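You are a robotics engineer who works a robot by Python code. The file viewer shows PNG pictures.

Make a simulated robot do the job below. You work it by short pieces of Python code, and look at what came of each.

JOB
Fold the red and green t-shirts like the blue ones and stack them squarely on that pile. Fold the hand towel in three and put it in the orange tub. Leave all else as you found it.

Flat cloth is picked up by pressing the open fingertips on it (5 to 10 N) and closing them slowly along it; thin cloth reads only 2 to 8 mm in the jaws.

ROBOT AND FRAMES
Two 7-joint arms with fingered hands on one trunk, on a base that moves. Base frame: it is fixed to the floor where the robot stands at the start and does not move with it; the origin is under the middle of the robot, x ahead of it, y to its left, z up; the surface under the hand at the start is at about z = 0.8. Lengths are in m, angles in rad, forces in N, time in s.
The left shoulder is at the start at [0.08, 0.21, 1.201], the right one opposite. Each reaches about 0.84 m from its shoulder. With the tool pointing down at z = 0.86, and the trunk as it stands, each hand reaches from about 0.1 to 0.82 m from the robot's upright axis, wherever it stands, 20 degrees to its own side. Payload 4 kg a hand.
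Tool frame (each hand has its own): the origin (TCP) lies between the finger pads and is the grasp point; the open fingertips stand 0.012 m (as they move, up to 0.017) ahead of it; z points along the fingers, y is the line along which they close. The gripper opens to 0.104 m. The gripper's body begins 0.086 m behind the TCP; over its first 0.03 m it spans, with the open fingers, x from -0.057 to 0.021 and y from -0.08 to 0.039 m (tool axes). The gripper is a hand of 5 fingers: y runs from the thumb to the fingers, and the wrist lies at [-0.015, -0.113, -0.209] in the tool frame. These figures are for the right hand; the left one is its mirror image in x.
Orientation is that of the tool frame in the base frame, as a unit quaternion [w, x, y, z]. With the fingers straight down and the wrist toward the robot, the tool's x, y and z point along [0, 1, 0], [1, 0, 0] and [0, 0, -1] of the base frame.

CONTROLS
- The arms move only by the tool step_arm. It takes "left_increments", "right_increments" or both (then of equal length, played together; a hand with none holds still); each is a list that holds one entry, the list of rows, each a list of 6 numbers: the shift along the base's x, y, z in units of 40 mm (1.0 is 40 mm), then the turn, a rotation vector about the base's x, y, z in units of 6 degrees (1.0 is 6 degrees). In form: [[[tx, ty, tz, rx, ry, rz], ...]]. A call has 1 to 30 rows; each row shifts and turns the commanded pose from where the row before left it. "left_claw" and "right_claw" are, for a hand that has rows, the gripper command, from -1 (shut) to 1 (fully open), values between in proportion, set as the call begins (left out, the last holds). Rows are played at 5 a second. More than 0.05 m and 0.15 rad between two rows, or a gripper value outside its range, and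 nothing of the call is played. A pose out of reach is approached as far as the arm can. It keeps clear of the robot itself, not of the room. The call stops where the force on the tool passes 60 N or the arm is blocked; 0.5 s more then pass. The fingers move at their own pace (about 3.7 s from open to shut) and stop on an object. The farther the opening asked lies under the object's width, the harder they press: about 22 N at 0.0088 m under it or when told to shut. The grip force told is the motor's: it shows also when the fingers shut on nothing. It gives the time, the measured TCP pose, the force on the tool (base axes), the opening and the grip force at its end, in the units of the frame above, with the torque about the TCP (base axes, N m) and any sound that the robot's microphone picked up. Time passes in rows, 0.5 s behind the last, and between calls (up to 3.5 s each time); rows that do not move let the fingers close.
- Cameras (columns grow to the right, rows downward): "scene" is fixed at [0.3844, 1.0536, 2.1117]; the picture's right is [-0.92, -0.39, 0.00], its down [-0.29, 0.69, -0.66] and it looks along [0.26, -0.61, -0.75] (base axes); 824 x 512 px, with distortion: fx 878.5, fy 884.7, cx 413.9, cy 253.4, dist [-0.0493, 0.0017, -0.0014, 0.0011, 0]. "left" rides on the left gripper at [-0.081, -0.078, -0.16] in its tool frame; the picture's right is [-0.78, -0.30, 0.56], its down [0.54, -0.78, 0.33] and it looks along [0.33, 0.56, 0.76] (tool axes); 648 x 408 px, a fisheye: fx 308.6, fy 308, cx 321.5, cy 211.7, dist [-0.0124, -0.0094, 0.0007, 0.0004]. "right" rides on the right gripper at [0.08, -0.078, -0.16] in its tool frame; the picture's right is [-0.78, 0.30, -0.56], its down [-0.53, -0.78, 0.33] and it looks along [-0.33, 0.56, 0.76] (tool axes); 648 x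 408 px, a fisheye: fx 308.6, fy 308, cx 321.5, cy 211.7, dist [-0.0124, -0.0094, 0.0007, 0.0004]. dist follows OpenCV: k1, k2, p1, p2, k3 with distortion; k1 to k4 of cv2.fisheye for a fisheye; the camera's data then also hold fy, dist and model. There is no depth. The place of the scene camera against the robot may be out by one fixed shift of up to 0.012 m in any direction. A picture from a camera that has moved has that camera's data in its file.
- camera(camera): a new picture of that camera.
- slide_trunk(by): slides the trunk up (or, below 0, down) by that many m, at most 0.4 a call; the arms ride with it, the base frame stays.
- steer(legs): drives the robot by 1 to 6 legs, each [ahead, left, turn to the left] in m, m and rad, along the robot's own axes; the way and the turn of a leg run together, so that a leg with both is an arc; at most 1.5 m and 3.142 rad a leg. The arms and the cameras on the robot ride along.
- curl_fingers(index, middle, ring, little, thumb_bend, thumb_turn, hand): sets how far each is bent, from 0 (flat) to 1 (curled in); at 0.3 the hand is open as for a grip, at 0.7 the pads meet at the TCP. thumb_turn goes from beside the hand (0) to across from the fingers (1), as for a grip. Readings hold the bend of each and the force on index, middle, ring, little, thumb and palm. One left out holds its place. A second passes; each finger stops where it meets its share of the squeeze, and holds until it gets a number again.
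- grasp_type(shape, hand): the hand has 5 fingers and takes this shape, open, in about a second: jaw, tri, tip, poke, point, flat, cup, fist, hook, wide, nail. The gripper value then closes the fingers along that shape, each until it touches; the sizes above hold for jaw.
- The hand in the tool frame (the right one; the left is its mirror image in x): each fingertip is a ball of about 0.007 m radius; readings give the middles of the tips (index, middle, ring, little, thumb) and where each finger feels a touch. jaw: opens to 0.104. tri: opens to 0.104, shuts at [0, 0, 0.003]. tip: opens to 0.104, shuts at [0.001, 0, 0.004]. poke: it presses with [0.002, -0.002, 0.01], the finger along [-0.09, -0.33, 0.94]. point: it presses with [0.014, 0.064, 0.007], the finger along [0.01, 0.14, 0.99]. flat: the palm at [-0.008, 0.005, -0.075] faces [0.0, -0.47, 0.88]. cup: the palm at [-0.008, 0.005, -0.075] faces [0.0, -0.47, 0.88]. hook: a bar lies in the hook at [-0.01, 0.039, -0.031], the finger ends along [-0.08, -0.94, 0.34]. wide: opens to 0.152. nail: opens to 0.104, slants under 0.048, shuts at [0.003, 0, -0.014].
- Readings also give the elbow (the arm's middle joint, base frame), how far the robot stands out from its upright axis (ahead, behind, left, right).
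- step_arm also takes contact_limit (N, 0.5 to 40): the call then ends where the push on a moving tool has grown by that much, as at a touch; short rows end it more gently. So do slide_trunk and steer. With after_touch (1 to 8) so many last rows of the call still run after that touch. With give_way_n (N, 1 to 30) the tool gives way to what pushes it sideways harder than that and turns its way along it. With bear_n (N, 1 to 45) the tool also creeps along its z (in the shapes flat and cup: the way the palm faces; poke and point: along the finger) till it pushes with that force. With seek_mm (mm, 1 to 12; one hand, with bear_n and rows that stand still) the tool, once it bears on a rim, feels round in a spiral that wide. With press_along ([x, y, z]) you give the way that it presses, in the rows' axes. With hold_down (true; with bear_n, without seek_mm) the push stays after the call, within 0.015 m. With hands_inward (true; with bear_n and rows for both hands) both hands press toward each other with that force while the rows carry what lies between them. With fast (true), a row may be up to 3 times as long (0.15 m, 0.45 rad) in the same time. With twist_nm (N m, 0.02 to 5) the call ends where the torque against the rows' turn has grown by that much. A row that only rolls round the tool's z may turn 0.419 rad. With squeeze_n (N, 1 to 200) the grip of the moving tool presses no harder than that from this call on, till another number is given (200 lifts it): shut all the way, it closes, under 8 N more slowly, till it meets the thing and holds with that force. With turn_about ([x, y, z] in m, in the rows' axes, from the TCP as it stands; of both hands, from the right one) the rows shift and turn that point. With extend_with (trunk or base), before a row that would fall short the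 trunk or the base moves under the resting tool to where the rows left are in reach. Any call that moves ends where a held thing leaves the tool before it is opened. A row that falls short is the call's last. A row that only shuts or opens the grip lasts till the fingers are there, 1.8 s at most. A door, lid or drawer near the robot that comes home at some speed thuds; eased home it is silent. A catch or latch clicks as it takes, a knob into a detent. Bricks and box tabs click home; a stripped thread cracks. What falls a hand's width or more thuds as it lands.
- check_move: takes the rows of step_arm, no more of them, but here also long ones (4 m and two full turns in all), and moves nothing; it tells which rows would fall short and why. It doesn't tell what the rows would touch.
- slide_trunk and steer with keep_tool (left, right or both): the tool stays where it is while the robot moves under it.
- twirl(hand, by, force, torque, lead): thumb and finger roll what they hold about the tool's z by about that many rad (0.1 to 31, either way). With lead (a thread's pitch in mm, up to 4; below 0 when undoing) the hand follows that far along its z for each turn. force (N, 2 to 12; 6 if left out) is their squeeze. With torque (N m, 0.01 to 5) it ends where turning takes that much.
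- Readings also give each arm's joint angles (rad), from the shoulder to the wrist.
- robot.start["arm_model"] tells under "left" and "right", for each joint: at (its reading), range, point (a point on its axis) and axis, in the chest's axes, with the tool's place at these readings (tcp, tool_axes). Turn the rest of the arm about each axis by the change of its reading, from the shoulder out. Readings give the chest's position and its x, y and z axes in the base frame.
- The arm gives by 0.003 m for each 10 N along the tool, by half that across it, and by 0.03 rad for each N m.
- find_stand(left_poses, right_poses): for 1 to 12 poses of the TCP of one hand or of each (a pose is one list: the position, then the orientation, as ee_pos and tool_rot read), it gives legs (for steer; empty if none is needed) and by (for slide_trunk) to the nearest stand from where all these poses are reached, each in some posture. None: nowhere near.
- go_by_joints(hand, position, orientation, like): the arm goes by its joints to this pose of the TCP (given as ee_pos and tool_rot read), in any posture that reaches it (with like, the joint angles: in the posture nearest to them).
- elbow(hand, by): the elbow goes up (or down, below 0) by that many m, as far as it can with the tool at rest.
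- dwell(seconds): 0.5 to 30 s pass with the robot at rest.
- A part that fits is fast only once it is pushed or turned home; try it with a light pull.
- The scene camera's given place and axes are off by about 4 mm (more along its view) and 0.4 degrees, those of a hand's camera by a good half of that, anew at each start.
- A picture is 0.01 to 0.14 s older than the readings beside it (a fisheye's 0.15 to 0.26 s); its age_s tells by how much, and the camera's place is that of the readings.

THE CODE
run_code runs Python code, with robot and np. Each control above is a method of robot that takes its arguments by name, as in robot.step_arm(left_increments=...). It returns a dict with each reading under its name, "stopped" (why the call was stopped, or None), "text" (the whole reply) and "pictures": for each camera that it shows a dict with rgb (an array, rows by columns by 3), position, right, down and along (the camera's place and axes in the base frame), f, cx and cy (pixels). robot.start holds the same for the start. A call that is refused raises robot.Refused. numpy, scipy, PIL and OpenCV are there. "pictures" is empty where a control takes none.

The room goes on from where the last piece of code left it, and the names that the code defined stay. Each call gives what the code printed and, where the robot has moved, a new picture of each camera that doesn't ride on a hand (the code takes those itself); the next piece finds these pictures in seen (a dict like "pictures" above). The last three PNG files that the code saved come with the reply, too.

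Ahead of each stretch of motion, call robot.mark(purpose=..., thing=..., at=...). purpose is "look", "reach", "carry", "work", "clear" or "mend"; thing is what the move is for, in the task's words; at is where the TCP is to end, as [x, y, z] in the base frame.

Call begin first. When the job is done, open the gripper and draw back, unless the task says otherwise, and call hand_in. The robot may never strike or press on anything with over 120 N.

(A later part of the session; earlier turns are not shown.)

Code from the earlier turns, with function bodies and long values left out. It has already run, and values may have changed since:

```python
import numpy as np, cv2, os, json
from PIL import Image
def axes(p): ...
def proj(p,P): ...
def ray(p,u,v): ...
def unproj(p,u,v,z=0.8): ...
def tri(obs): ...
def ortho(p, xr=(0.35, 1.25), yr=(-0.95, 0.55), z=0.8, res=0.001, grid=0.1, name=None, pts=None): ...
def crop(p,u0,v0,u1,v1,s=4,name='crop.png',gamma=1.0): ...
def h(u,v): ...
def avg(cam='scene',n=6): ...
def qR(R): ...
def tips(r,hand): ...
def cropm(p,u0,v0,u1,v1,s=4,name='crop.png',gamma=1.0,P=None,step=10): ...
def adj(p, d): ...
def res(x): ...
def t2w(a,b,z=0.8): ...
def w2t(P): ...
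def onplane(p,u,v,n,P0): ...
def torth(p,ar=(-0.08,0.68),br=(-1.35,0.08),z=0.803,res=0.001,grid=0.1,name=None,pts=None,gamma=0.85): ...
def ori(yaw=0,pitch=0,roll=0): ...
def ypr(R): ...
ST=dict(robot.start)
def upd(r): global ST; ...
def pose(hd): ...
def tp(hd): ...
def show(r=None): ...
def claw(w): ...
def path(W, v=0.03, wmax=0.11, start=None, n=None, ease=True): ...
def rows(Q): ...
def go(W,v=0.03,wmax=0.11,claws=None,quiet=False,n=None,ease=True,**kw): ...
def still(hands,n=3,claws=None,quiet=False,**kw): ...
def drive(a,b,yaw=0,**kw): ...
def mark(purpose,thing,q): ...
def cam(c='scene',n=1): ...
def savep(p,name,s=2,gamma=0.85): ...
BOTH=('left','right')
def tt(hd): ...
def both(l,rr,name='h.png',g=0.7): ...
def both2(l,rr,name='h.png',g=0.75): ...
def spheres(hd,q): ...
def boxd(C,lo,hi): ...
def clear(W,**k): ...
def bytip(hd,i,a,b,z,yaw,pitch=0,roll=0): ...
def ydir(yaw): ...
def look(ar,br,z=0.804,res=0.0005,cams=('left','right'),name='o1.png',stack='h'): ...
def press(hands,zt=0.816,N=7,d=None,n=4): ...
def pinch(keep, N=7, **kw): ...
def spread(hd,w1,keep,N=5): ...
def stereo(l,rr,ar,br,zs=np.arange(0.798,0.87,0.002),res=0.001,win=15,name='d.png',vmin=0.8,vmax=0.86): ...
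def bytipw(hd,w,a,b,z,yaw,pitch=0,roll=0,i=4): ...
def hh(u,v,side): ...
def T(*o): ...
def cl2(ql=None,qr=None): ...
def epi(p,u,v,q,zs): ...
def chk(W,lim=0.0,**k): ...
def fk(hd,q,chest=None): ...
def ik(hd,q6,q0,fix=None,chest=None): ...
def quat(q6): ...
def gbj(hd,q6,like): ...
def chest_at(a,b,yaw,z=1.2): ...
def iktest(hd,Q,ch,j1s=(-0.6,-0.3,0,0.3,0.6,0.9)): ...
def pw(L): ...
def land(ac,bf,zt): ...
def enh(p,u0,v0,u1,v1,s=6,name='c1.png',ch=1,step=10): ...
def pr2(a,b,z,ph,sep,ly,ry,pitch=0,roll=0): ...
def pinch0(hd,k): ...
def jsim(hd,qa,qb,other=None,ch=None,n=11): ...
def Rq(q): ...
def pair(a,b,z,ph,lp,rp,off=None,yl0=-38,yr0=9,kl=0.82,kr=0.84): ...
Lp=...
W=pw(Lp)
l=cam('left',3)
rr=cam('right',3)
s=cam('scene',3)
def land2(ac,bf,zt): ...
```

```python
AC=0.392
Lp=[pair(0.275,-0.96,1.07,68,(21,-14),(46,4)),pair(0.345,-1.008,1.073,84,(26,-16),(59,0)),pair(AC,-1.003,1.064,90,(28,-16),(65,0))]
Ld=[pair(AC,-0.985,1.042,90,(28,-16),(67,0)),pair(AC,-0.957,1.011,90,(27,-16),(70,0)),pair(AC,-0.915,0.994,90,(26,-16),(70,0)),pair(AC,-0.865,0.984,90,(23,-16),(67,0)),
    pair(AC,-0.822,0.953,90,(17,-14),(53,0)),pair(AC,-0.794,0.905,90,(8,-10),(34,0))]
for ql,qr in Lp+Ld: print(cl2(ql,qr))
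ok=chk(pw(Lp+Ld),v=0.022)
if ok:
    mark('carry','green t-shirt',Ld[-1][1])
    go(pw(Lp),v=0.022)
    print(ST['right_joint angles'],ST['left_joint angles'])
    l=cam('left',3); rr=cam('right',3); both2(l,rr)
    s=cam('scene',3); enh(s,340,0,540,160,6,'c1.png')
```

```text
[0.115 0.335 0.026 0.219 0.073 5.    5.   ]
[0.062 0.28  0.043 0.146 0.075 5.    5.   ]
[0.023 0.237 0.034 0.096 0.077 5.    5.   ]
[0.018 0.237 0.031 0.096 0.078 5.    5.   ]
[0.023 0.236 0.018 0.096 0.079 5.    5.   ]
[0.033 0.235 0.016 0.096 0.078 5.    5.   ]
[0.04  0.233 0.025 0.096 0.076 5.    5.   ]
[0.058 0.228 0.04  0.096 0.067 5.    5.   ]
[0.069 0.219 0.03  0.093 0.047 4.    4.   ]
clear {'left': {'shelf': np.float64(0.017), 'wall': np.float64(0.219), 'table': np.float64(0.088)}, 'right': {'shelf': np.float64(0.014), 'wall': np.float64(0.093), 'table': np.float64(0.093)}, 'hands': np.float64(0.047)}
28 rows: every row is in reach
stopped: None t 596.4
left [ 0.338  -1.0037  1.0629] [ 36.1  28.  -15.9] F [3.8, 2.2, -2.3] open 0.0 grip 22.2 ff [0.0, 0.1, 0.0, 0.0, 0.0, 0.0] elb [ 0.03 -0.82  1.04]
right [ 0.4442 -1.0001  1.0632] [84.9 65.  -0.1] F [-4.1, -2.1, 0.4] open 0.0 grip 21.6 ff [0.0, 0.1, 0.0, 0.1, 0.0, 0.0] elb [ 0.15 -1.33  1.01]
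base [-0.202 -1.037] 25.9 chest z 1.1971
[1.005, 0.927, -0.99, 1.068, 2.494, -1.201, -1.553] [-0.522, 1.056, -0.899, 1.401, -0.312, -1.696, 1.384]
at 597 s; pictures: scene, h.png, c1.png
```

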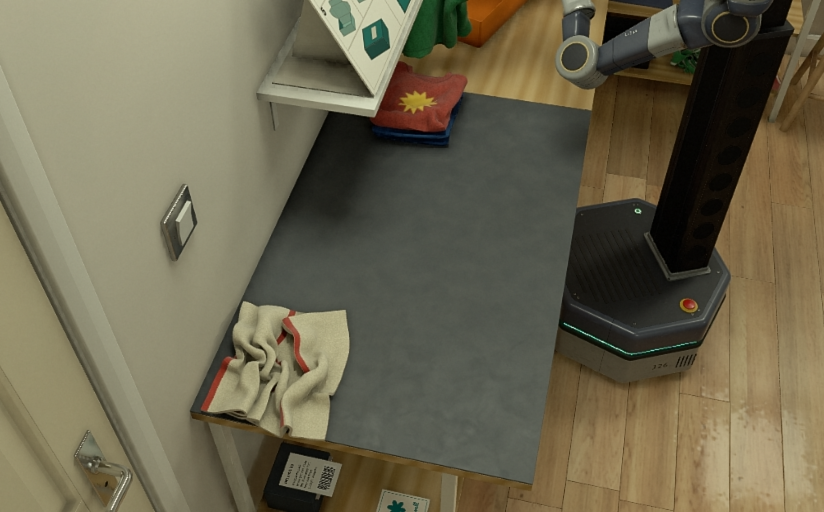

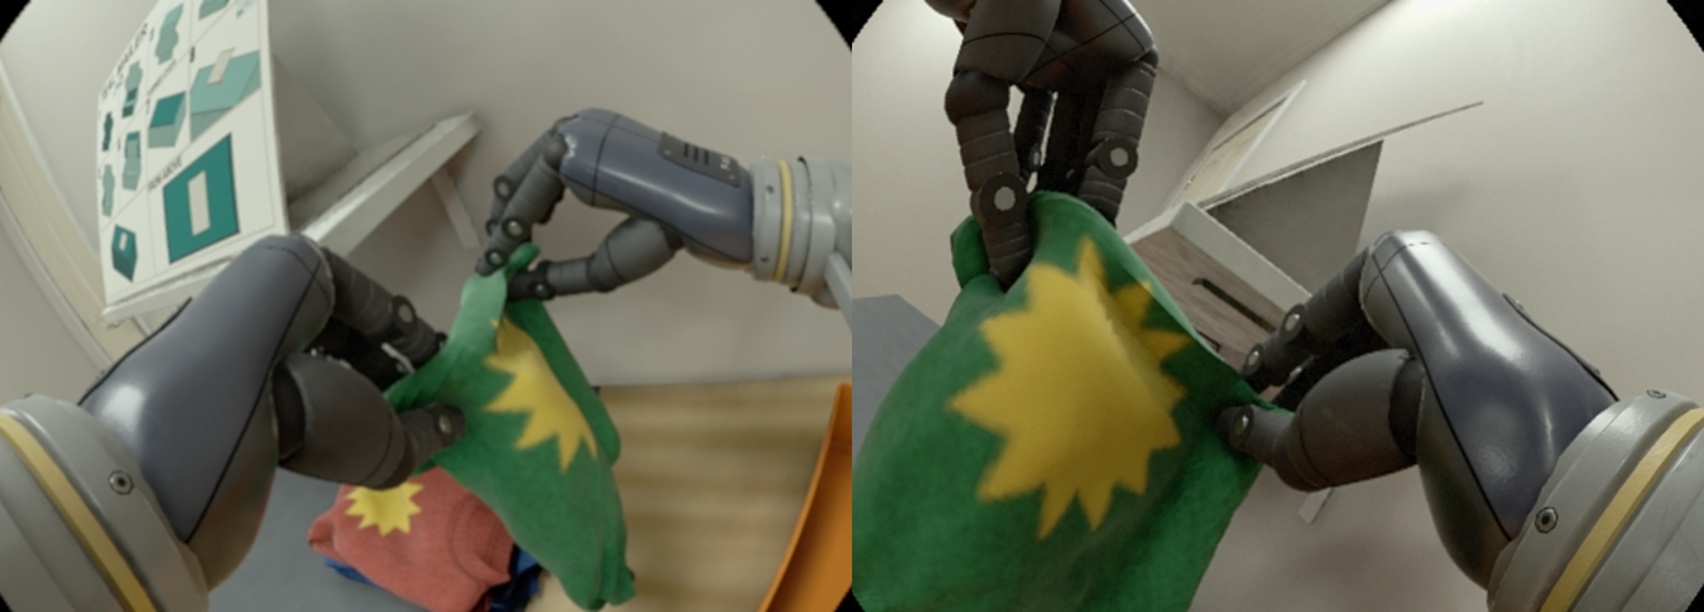

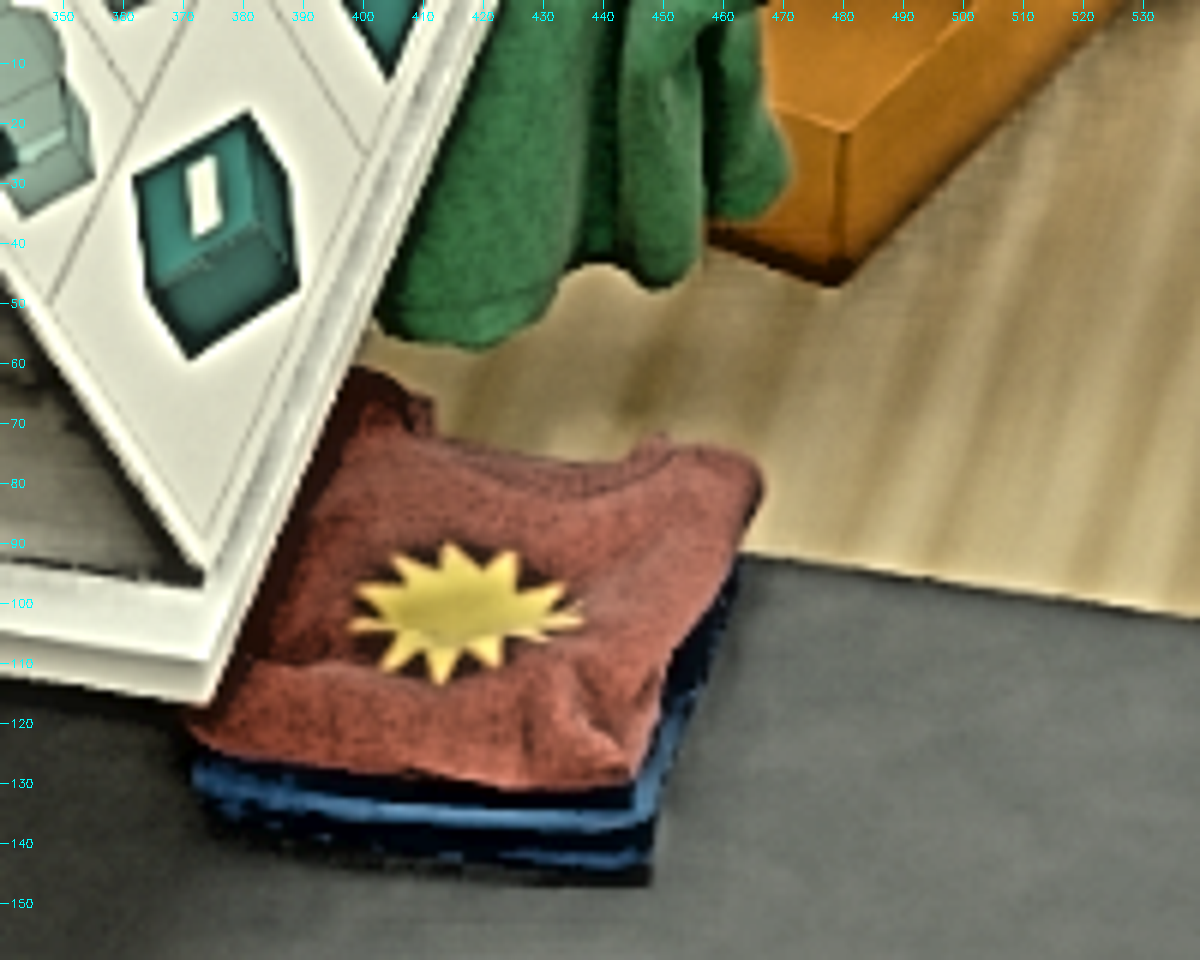

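```python
for nm,(u,v) in (('hem far',(404,54)),('hem mid',(420,58)),('hem dip',(438,43)),('hem near',(449,48)),('collar near',(465,36))):
    out=[]
    for z in (0.88,0.89,0.9,0.91,0.92):
        P=w2t(unproj(s,u,v,z)); out.append((P.round(3).tolist(),round(float(np.hypot(P[1]+1.002,P[2]-1.063)),3)))
    print(nm,out)
print('red near shoulder',T((l,366,388),(s,458,74)),' red near fold corner',T((l,233,362),(s,444,130)))
enh(l,220,300,470,408,5,'c2.png')
```

```text
hem far [([0.452, -0.973, 0.88], 0.185), ([0.449, -0.959, 0.89], 0.178), ([0.445, -0.946, 0.9], 0.172), ([0.442, -0.932, 0.91], 0.168), ([0.439, -0.919, 0.92], 0.165)]
hem mid [([0.412, -0.966, 0.88], 0.186), ([0.409, -0.953, 0.89], 0.18), ([0.406, -0.939, 0.9], 0.175), ([0.403, -0.926, 0.91], 0.171), ([0.4, -0.912, 0.92], 0.169)]
hem dip [([0.384, -1.034, 0.88], 0.186), ([0.381, -1.02, 0.89], 0.174), ([0.378, -1.006, 0.9], 0.163), ([0.375, -0.992, 0.91], 0.153), ([0.372, -0.978, 0.92], 0.145)]
hem near [([0.354, -1.02, 0.88], 0.184), ([0.351, -1.007, 0.89], 0.173), ([0.349, -0.993, 0.9], 0.163), ([0.346, -0.979, 0.91], 0.155), ([0.344, -0.965, 0.92], 0.148)]
collar near [([0.326, -1.077, 0.88], 0.198), ([0.324, -1.063, 0.89], 0.183), ([0.322, -1.048, 0.9], 0.169), ([0.319, -1.034, 0.91], 0.156), ([0.317, -1.019, 0.92], 0.144)]
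red near shoulder (array([ 0.3225, -0.9572,  0.8581]), [0.004, 0.004])  red near fold corner (array([ 0.3016, -0.7429,  0.8665]), [0.0053, 0.0053])
at 597 s; pictures: c2.png
```

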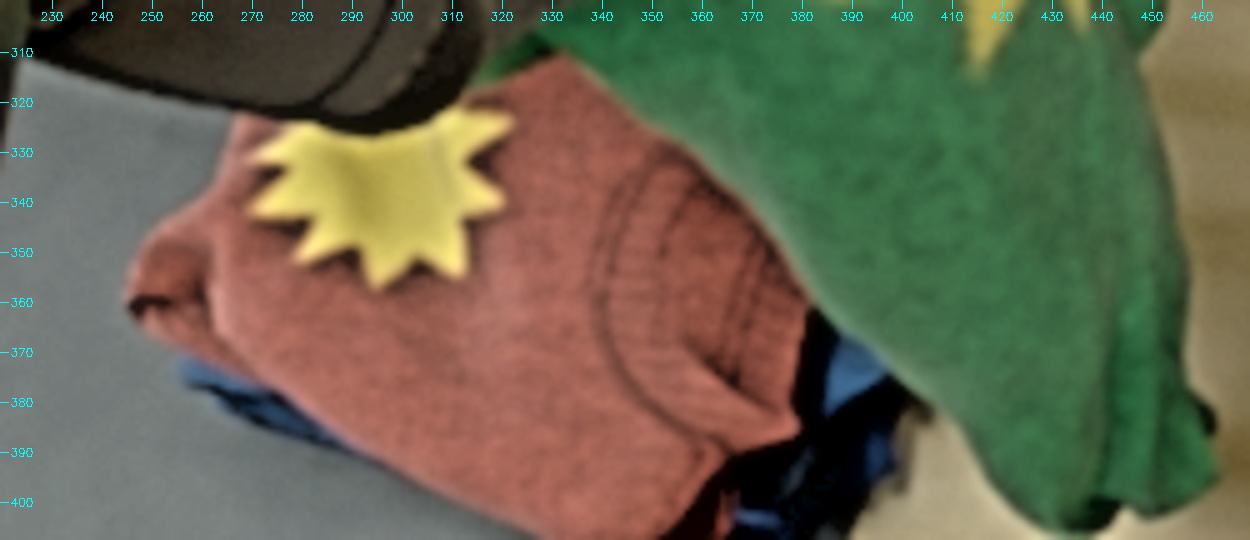

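```python
OFF=(-0.003,0.0525)
Ld=[pair(AC,-1.004,1.042,90,(28,-16),(66,0)),pair(AC,-0.977,1.026,90,(28,-16),(68,0)),pair(AC,-0.951,1.007,90,(27,-16),(70,0)),pair(AC,-0.912,0.994,90,(26,-16),(70,0)),pair(AC,-0.865,0.982,90,(23,-16),(67,0))]
if chk(pw(Ld),v=0.014):
    go(pw(Ld),v=0.014)
    print(ST['right_joint angles'],ST['left_joint angles'])
    l=cam('left',3); rr=cam('right',3); both2(l,rr)
    s=cam('scene',3); enh(s,340,0,540,160,6,'c1.png')
```

```text
clear {'left': {'shelf': np.float64(0.016), 'wall': np.float64(0.231), 'table': np.float64(0.165)}, 'right': {'shelf': np.float64(0.013), 'wall': np.float64(0.097), 'table': np.float64(0.092)}, 'hands': np.float64(0.072)}
15 rows: every row is in reach
stopped: None t 600.7
left [ 0.3392 -0.8685  0.9827] [ 36.   23.3 -16.3] F [4.7, 1.7, -0.4] open 0.0 grip 22.0 ff [0.0, 0.0, 0.1, 0.1, 0.0, 0.0] elb [-0.04 -0.73  0.98]
right [ 0.4445 -0.8614  0.9823] [84.6 66.8 -0. ] F [-2.6, -2.8, 0.9] open 0.0 grip 22.0 ff [0.0, 0.0, 0.0, 0.0, 0.1, 0.0] elb [ 0.16 -1.23  0.98]
base [-0.202 -1.037] 25.9 chest z 1.1972
[0.564, 0.796, -0.763, 0.812, 2.417, -1.11, -1.82] [-0.08, 0.784, -0.956, 1.606, -0.253, -1.433, 1.269]
at 602 s; pictures: scene, h.png, c1.png
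```

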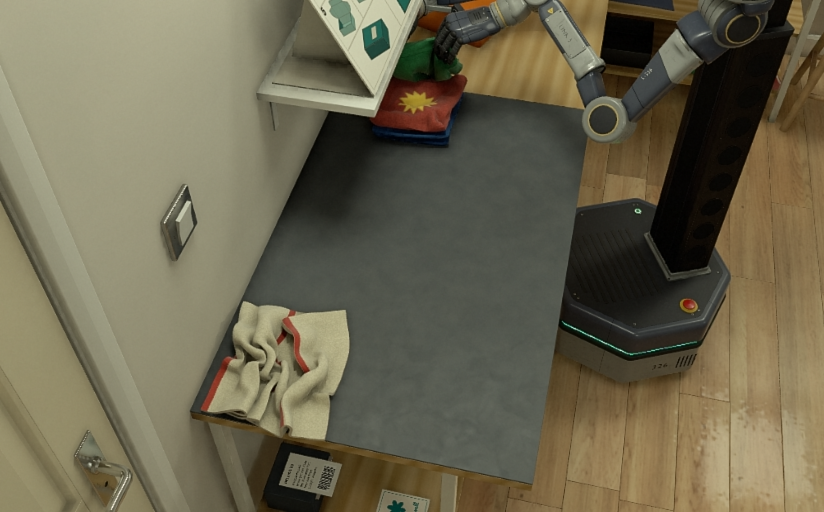

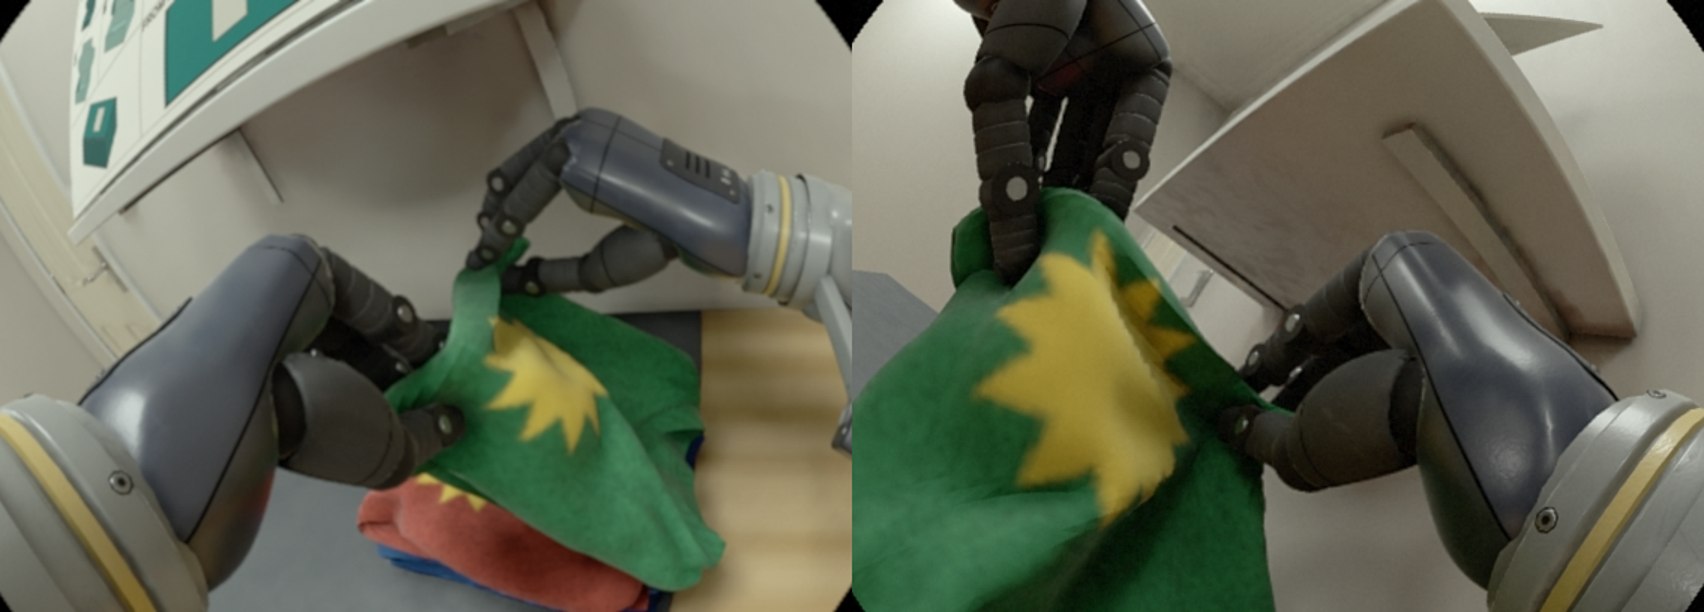

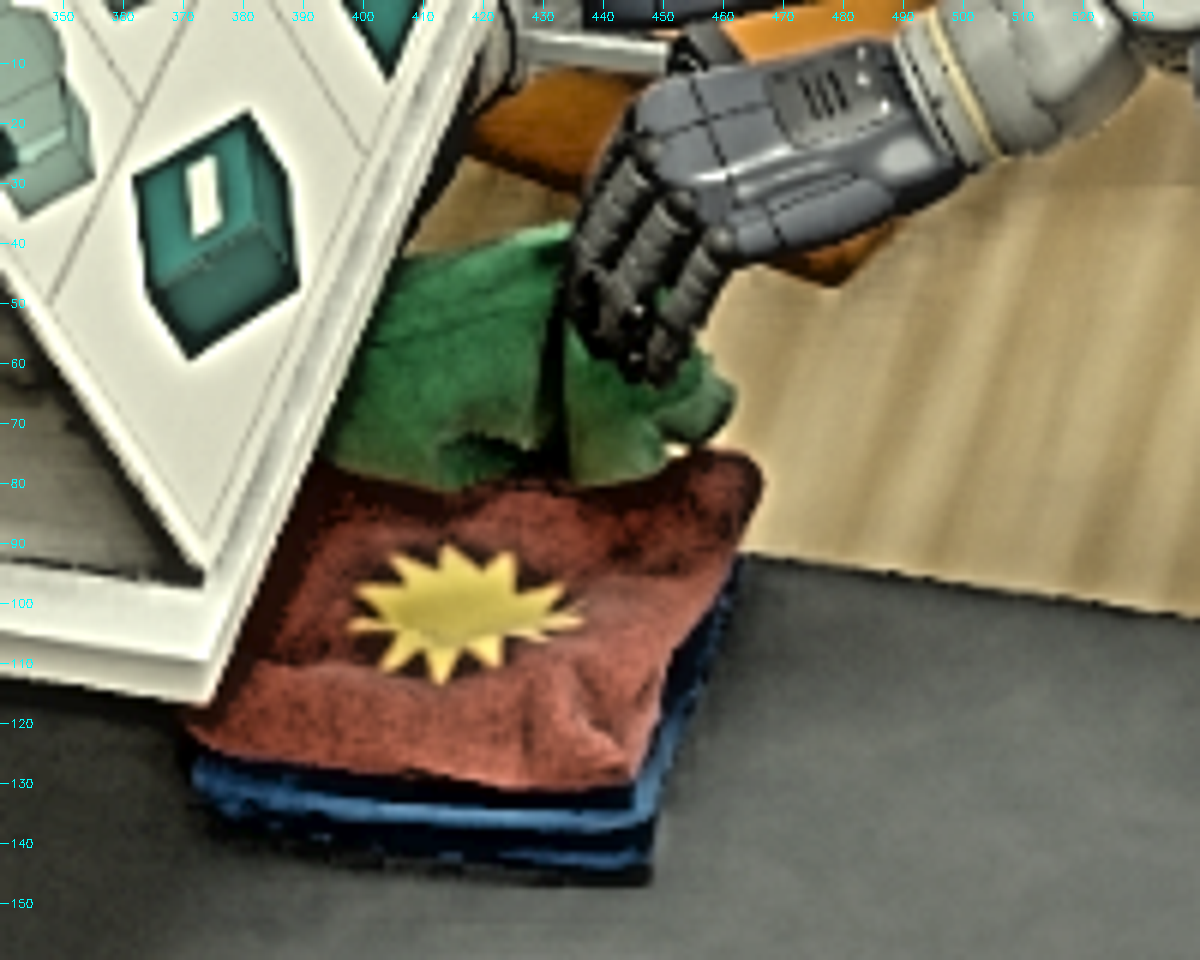

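```python
print('near shoulder',T((l,492,390),(s,458,72)))
Ld=[pair(AC-0.001,-0.825,0.953,90,(17,-14),(53,0)),pair(AC-0.002,-0.803,0.922,90,(11,-12),(41,0)),pair(AC-0.002,-0.796,0.904,90,(7,-10),(33,0))]
if chk(pw(Ld),v=0.013):
    go(pw(Ld),v=0.013)
    print(ST['right_joint angles'],ST['left_joint angles'])
    l=cam('left',3); rr=cam('right',3); both2(l,rr)
    s=cam('scene',3); enh(s,340,0,540,160,6,'c1.png')
```

```text
near shoulder (array([ 0.3195, -0.9734,  0.8498]), [0.0023, 0.0023])
clear {'left': {'shelf': np.float64(0.04), 'wall': np.float64(0.219), 'table': np.float64(0.087)}, 'right': {'shelf': np.float64(0.026), 'wall': np.float64(0.097), 'table': np.float64(0.093)}, 'hands': np.float64(0.042)}
10 rows: every row is in reach
stopped: None t 604.8
left [ 0.3374 -0.7993  0.9052] [ 35.6   6.9 -10.2] F [2.8, 0.0, -0.4] open 0.0 grip 22.3 ff [0.1, 0.0, 0.1, 0.1, 0.1, 0.0] elb [-0.05 -0.7   0.98]
right [ 0.4437 -0.7923  0.9044] [84.7 33.  -0. ] F [-1.9, -0.9, 1.5] open 0.0 grip 22.3 ff [0.0, 0.0, 0.0, 0.0, 0.0, 0.1] elb [ 0.22 -1.21  1.04]
base [-0.202 -1.037] 25.9 chest z 1.197
[0.438, 1.037, -1.117, 0.778, 2.066, -0.798, -1.363] [0.04, 0.778, -0.876, 1.436, 0.026, -1.393, 1.075]
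at 609 s; pictures: scene, h.png, c1.png
```

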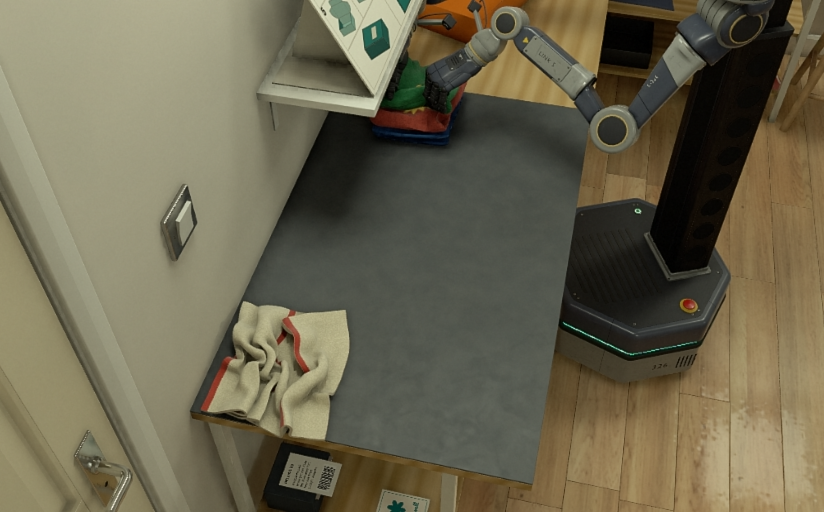

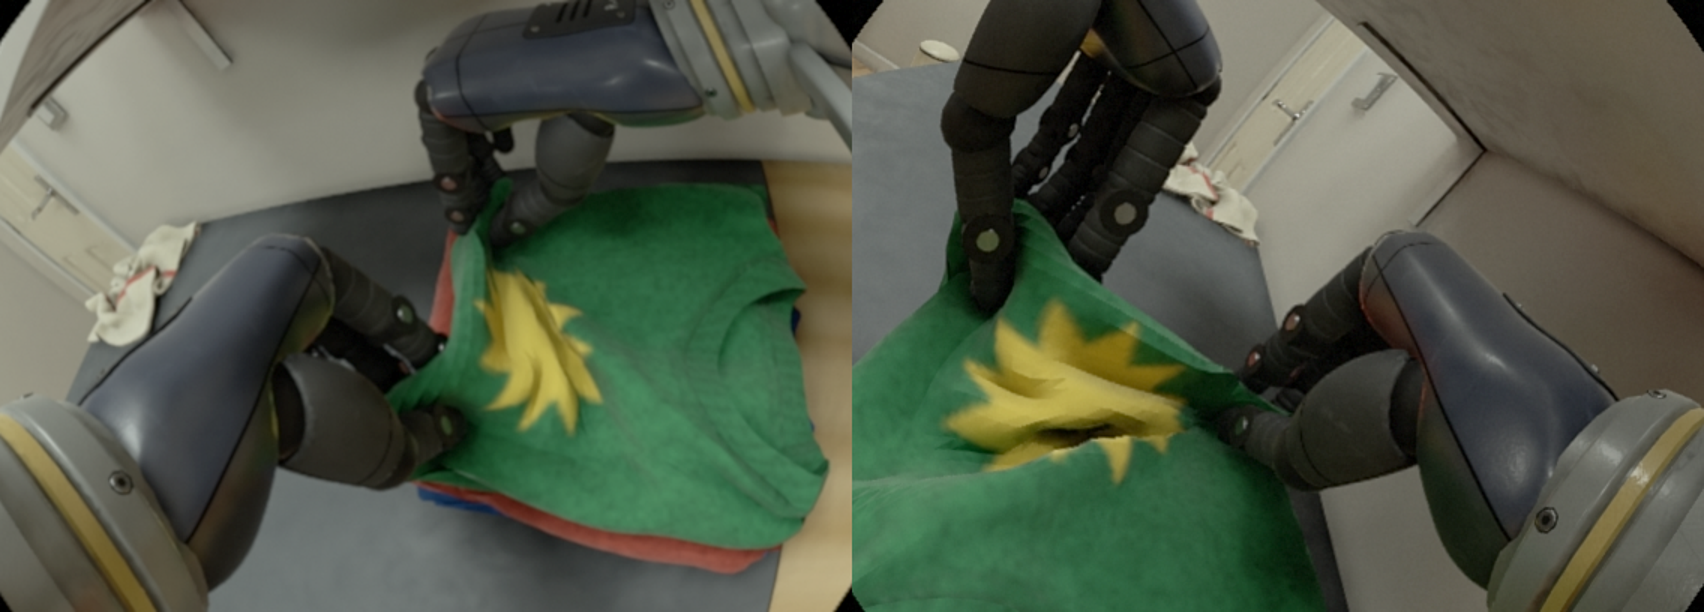

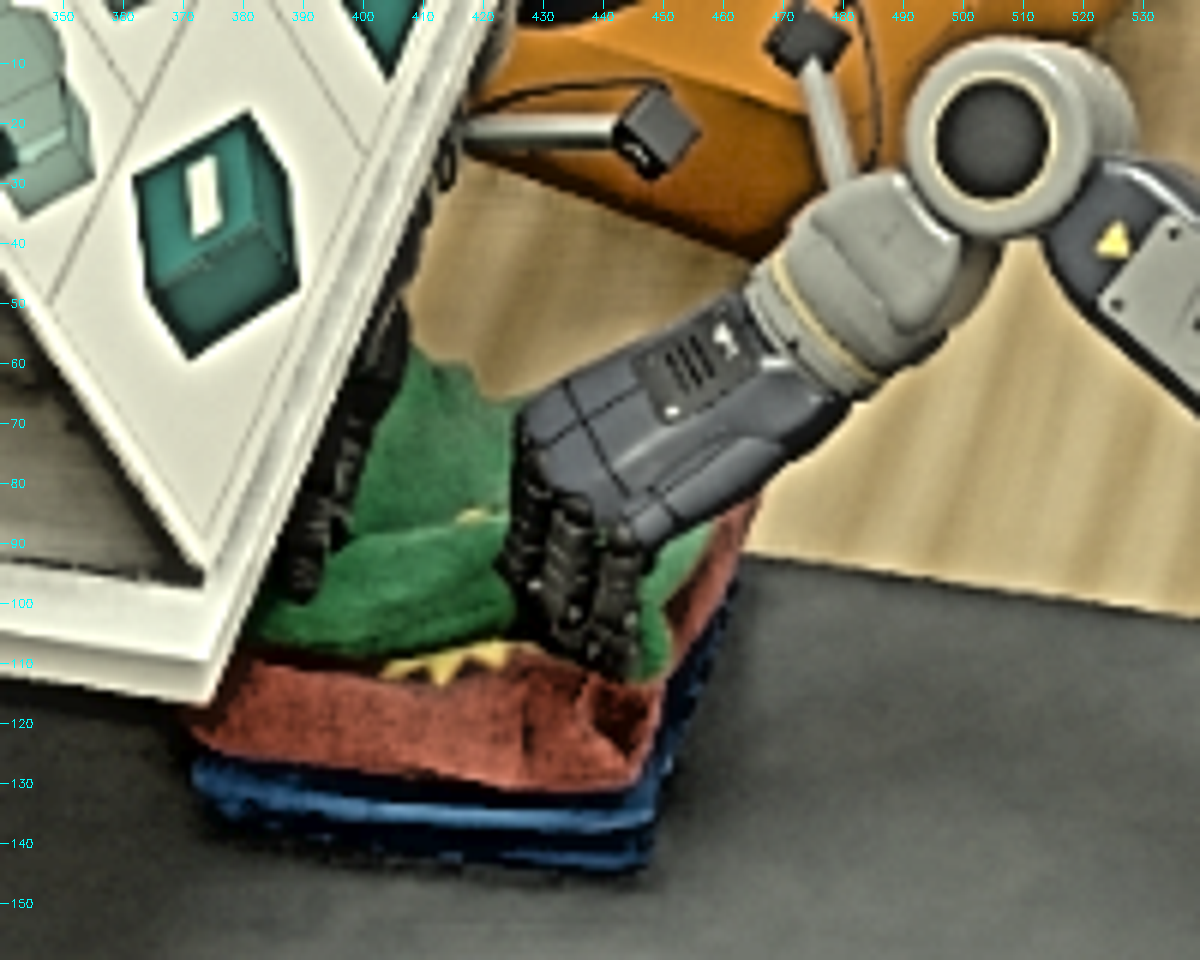

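```python
pts=np.vstack([tt('left'),tt('right')])
a_=torth(l,ar=(0.25,0.55),br=(-1.03,-0.7),z=0.88,res=0.0005,grid=0.05,pts=pts,gamma=0.7)
b_=torth(s,ar=(0.25,0.55),br=(-1.03,-0.7),z=0.88,res=0.0005,grid=0.05,pts=pts,gamma=0.7)
Image.fromarray(np.hstack([a_,b_])).save('o1.png')
print('far neck',T((l,576,192),(s,417,61)))
enh(l,290,100,620,400,4,'c2.png',step=20)
```

```text
far neck (array([ 0.4173, -0.9594,  0.8751]), [0.0005, 0.0005])
at 609 s; pictures: o1.png, c2.png
```

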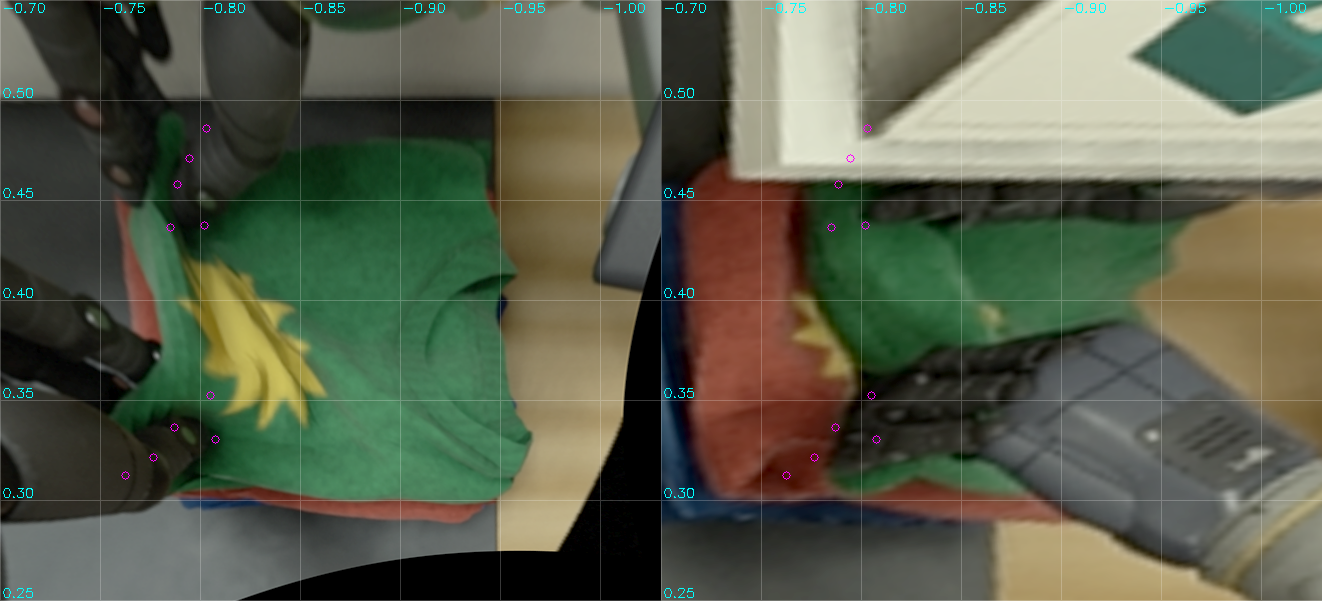

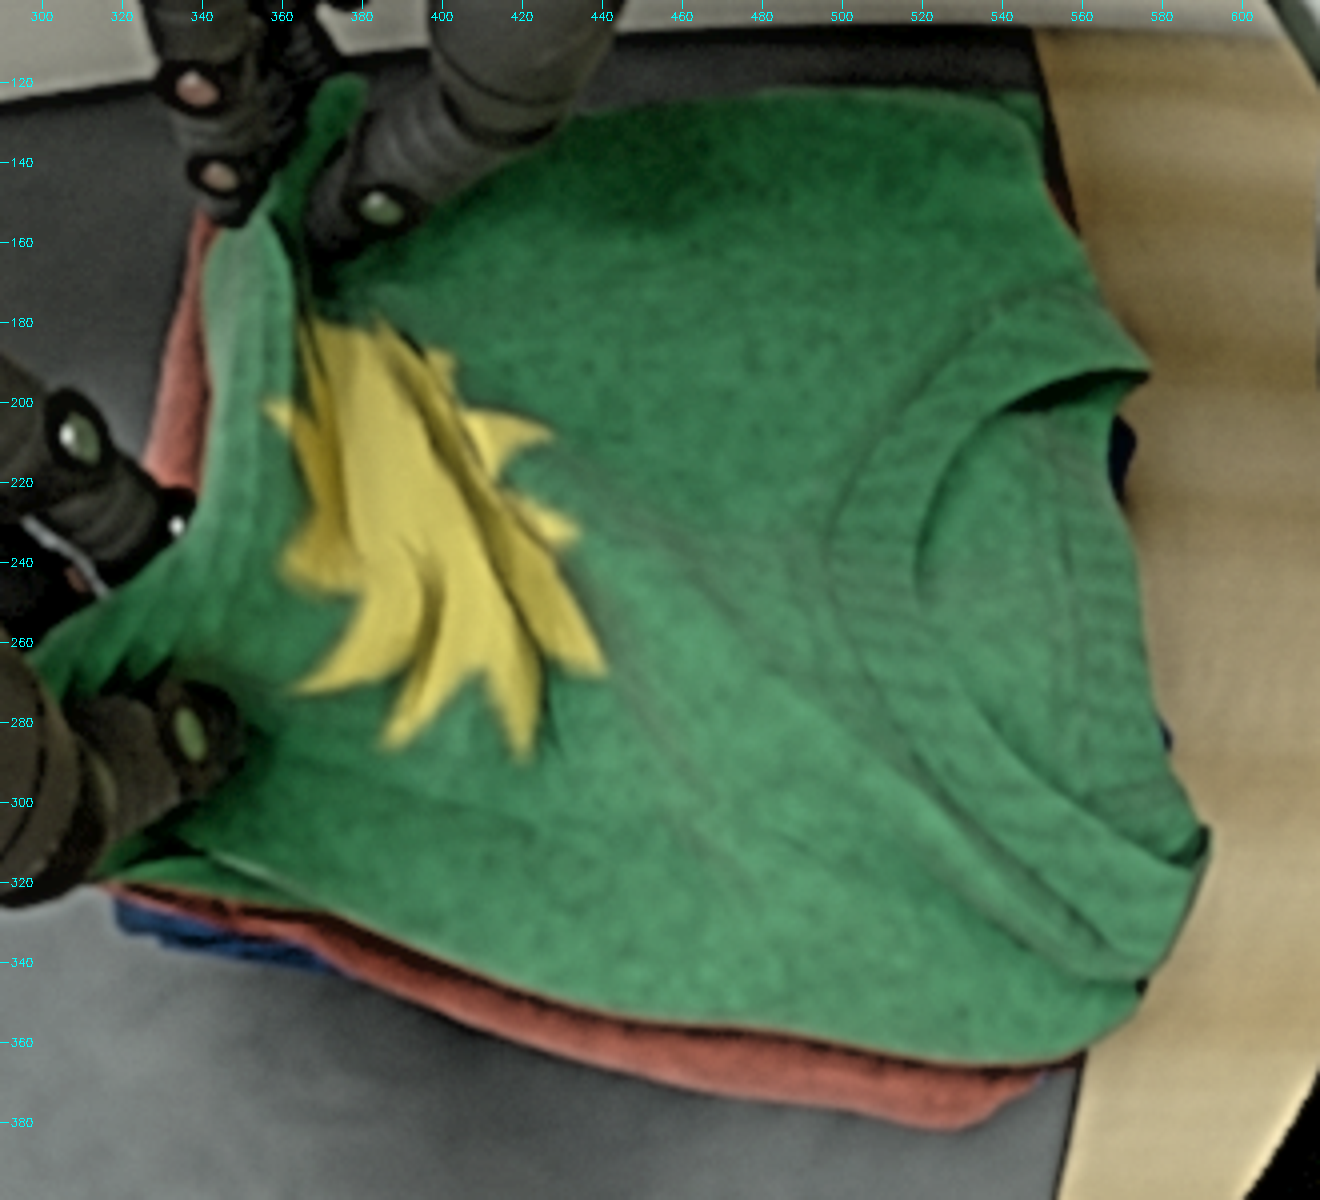

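```python
tl,tr=tt('left')[4],tt('right')[4]; print(tl.round(3),tr.round(3))
W={'left':[bytipw('left',0.04,tl[0]-0.002,tl[1]+0.004,tl[2],36,7,-10)],'right':[bytipw('right',0.04,tr[0]+0.002,tr[1]+0.005,tr[2]+0.001,84.7,37,0)]}
print(W)
if chk(W,n=7):
    mark('clear','green t-shirt',W['right'][-1])
    go(W,n=7,claws={'left':claw(0.04),'right':claw(0.04)})
    l=cam('left',3); rr=cam('right',3); both2(l,rr)
    s=cam('scene',3); enh(s,340,0,540,160,6,'c1.png')
```

```text
[ 0.331 -0.808  0.902] [ 0.438 -0.802  0.894]
{'left': [(np.float64(0.34975742078366945), np.float64(-0.7877172085091931), np.float64(0.9081299248009939), 36, 7, -10)], 'right': [(np.float64(0.44151796784836084), np.float64(-0.7771104515896028), np.float64(0.913230593540468), 84.7, 37, 0)]}
clear {'left': {'shelf': np.float64(0.054), 'wall': np.float64(0.207), 'table': np.float64(0.088)}, 'right': {'shelf': np.float64(0.028), 'wall': np.float64(0.096), 'table': np.float64(0.093)}, 'hands': np.float64(0.039)}
7 rows: every row is in reach
stopped: None t 615.4
left [ 0.3489 -0.788   0.9076] [35.7  6.7 -9.8] F [0.5, 0.1, -1.1] open 0.0406 grip 0.1 ff [0.1, 0.0, 0.0, 0.0, 0.0, 0.0] elb [-0.04 -0.7   0.98]
right [ 0.4418 -0.7769  0.9133] [84.5 36.9 -0. ] F [0.7, 0.7, -0.4] open 0.0391 grip 0.0 ff [0.1, 0.0, 0.0, 0.0, 0.0, 0.0] elb [ 0.21 -1.2   1.03]
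base [-0.202 -1.037] 25.9 chest z 1.197
at 615 s; pictures: scene, h.png, c1.png
```

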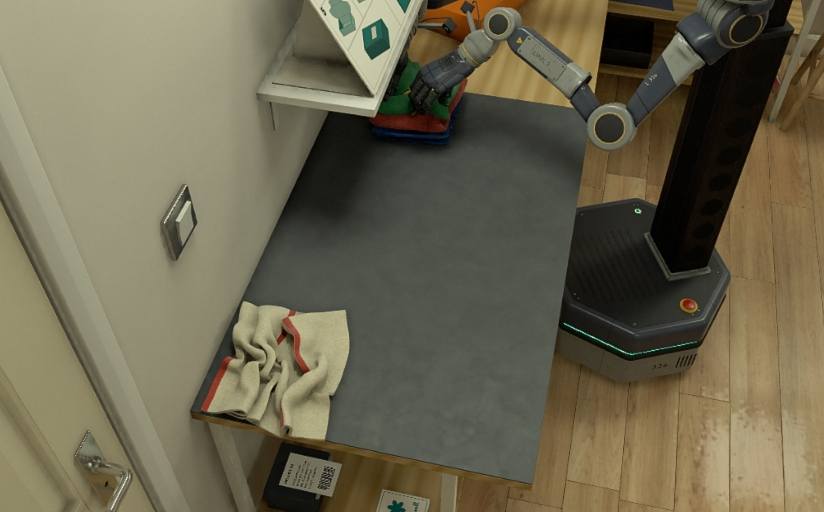

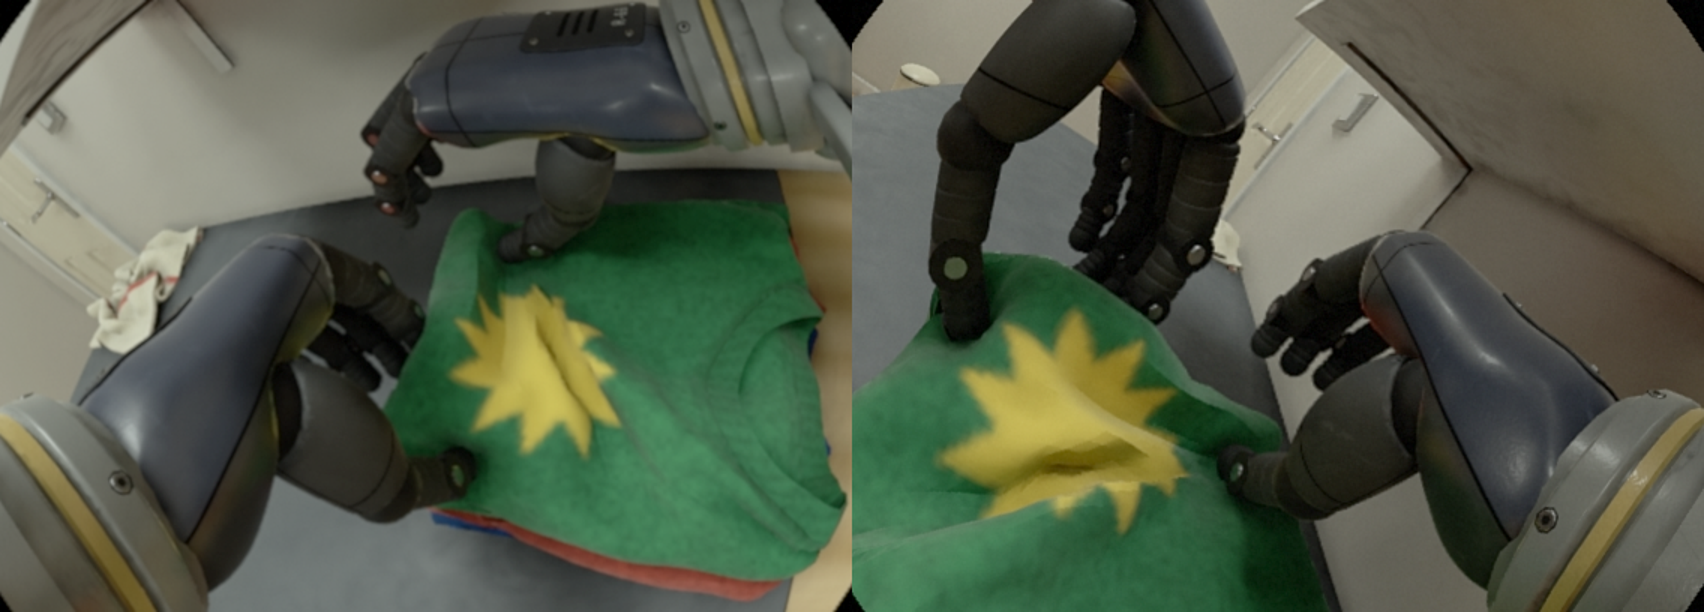

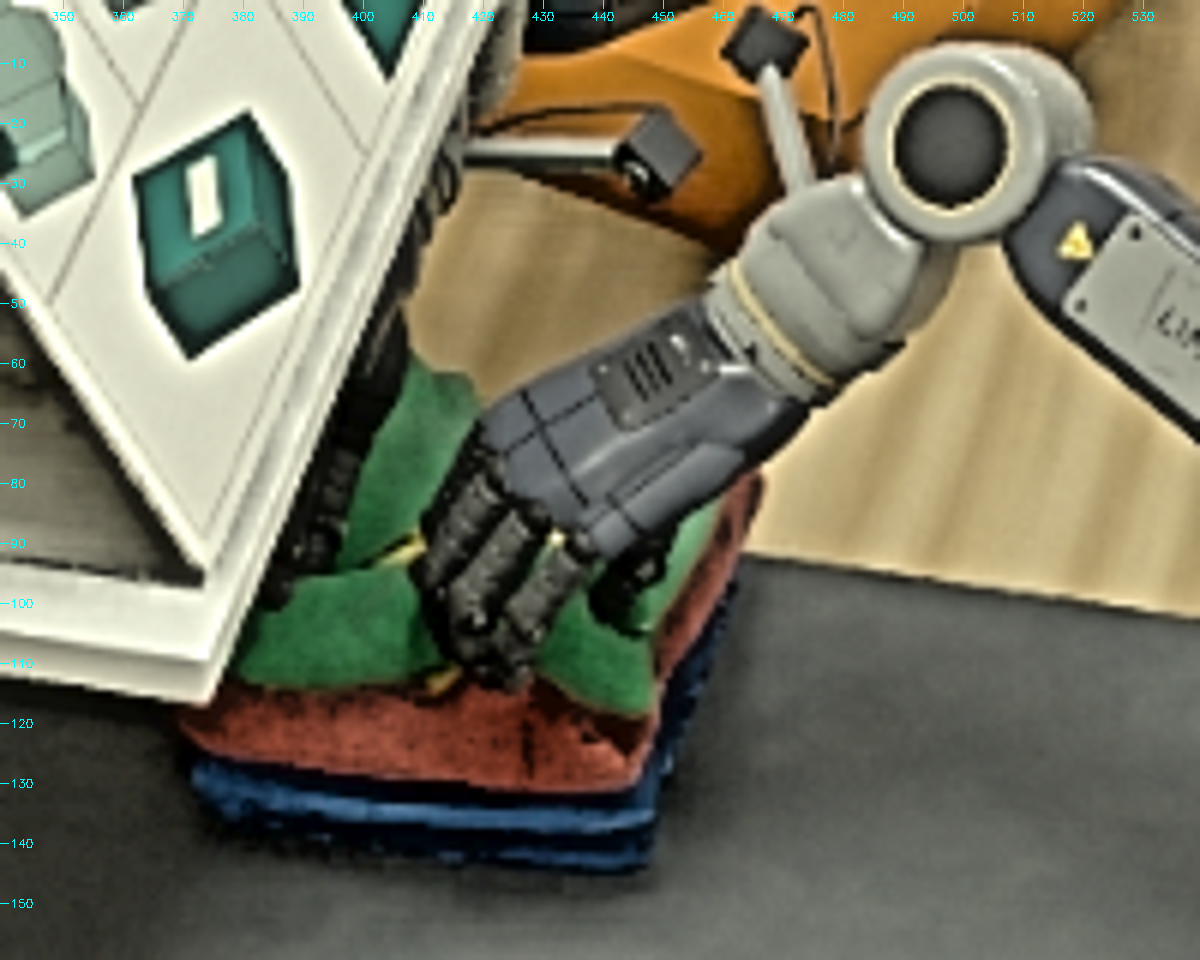

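```python
W1={'left':[bytipw('left',0.04,0.331,-0.776,0.899,36,10,-10)],'right':[bytipw('right',0.04,0.443,-0.768,0.894,84.7,39,0)]}
W2={'left':[bytipw('left',0.04,0.328,-0.772,0.93,34,12,-10),(0.27,-0.73,0.985,18,14,-8),(0.19,-0.70,0.99,5,15,-6)],
    'right':[bytipw('right',0.04,0.442,-0.768,0.925,84,47,0),(0.39,-0.80,0.972,72,48,0),(0.27,-0.90,0.99,45,30,3)]}
if chk({h:W1[h]+W2[h] for h in BOTH},v=0.025):
    go(W1,n=5,quiet=True)
    mark('clear','green t-shirt',W2['right'][-1])
    go(W2,v=0.025)
    print(ST['right_joint angles'],ST['left_joint angles'])
    l=cam('left',3); rr=cam('right',3); both2(l,rr)
    s=cam('scene',3); enh(s,340,0,540,160,6,'c1.png')
```

```text
clear {'left': {'shelf': np.float64(0.046), 'wall': np.float64(0.206), 'table': np.float64(0.09)}, 'right': {'shelf': np.float64(0.012), 'wall': np.float64(0.096), 'table': np.float64(0.102)}, 'hands': np.float64(0.039)}
15 rows: every row is in reach
stopped: None t 621.9
left [ 0.1902 -0.6998  0.9904] [ 5.3 14.9 -6.3] F [0.3, -1.0, -0.2] open 0.0406 grip 0.0 ff [0.0, 0.0, 0.0, 0.0, 0.1, 0.1] elb [-0.18 -0.66  0.94]
right [ 0.2702 -0.9007  0.9898] [45.1 30.3  2.8] F [0.3, -0.8, -0.4] open 0.0391 grip 0.0 ff [0.0, 0.0, 0.0, 0.0, 0.0, 0.0] elb [-0.02 -1.2   0.9 ]
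base [-0.202 -1.037] 25.9 chest z 1.1973
[0.398, 0.131, -0.599, 2.196, 0.222, -1.129, -0.052] [0.766, 0.586, -0.857, 2.039, 0.625, -1.431, 0.134]
at 622 s; pictures: scene, h.png, c1.png
```

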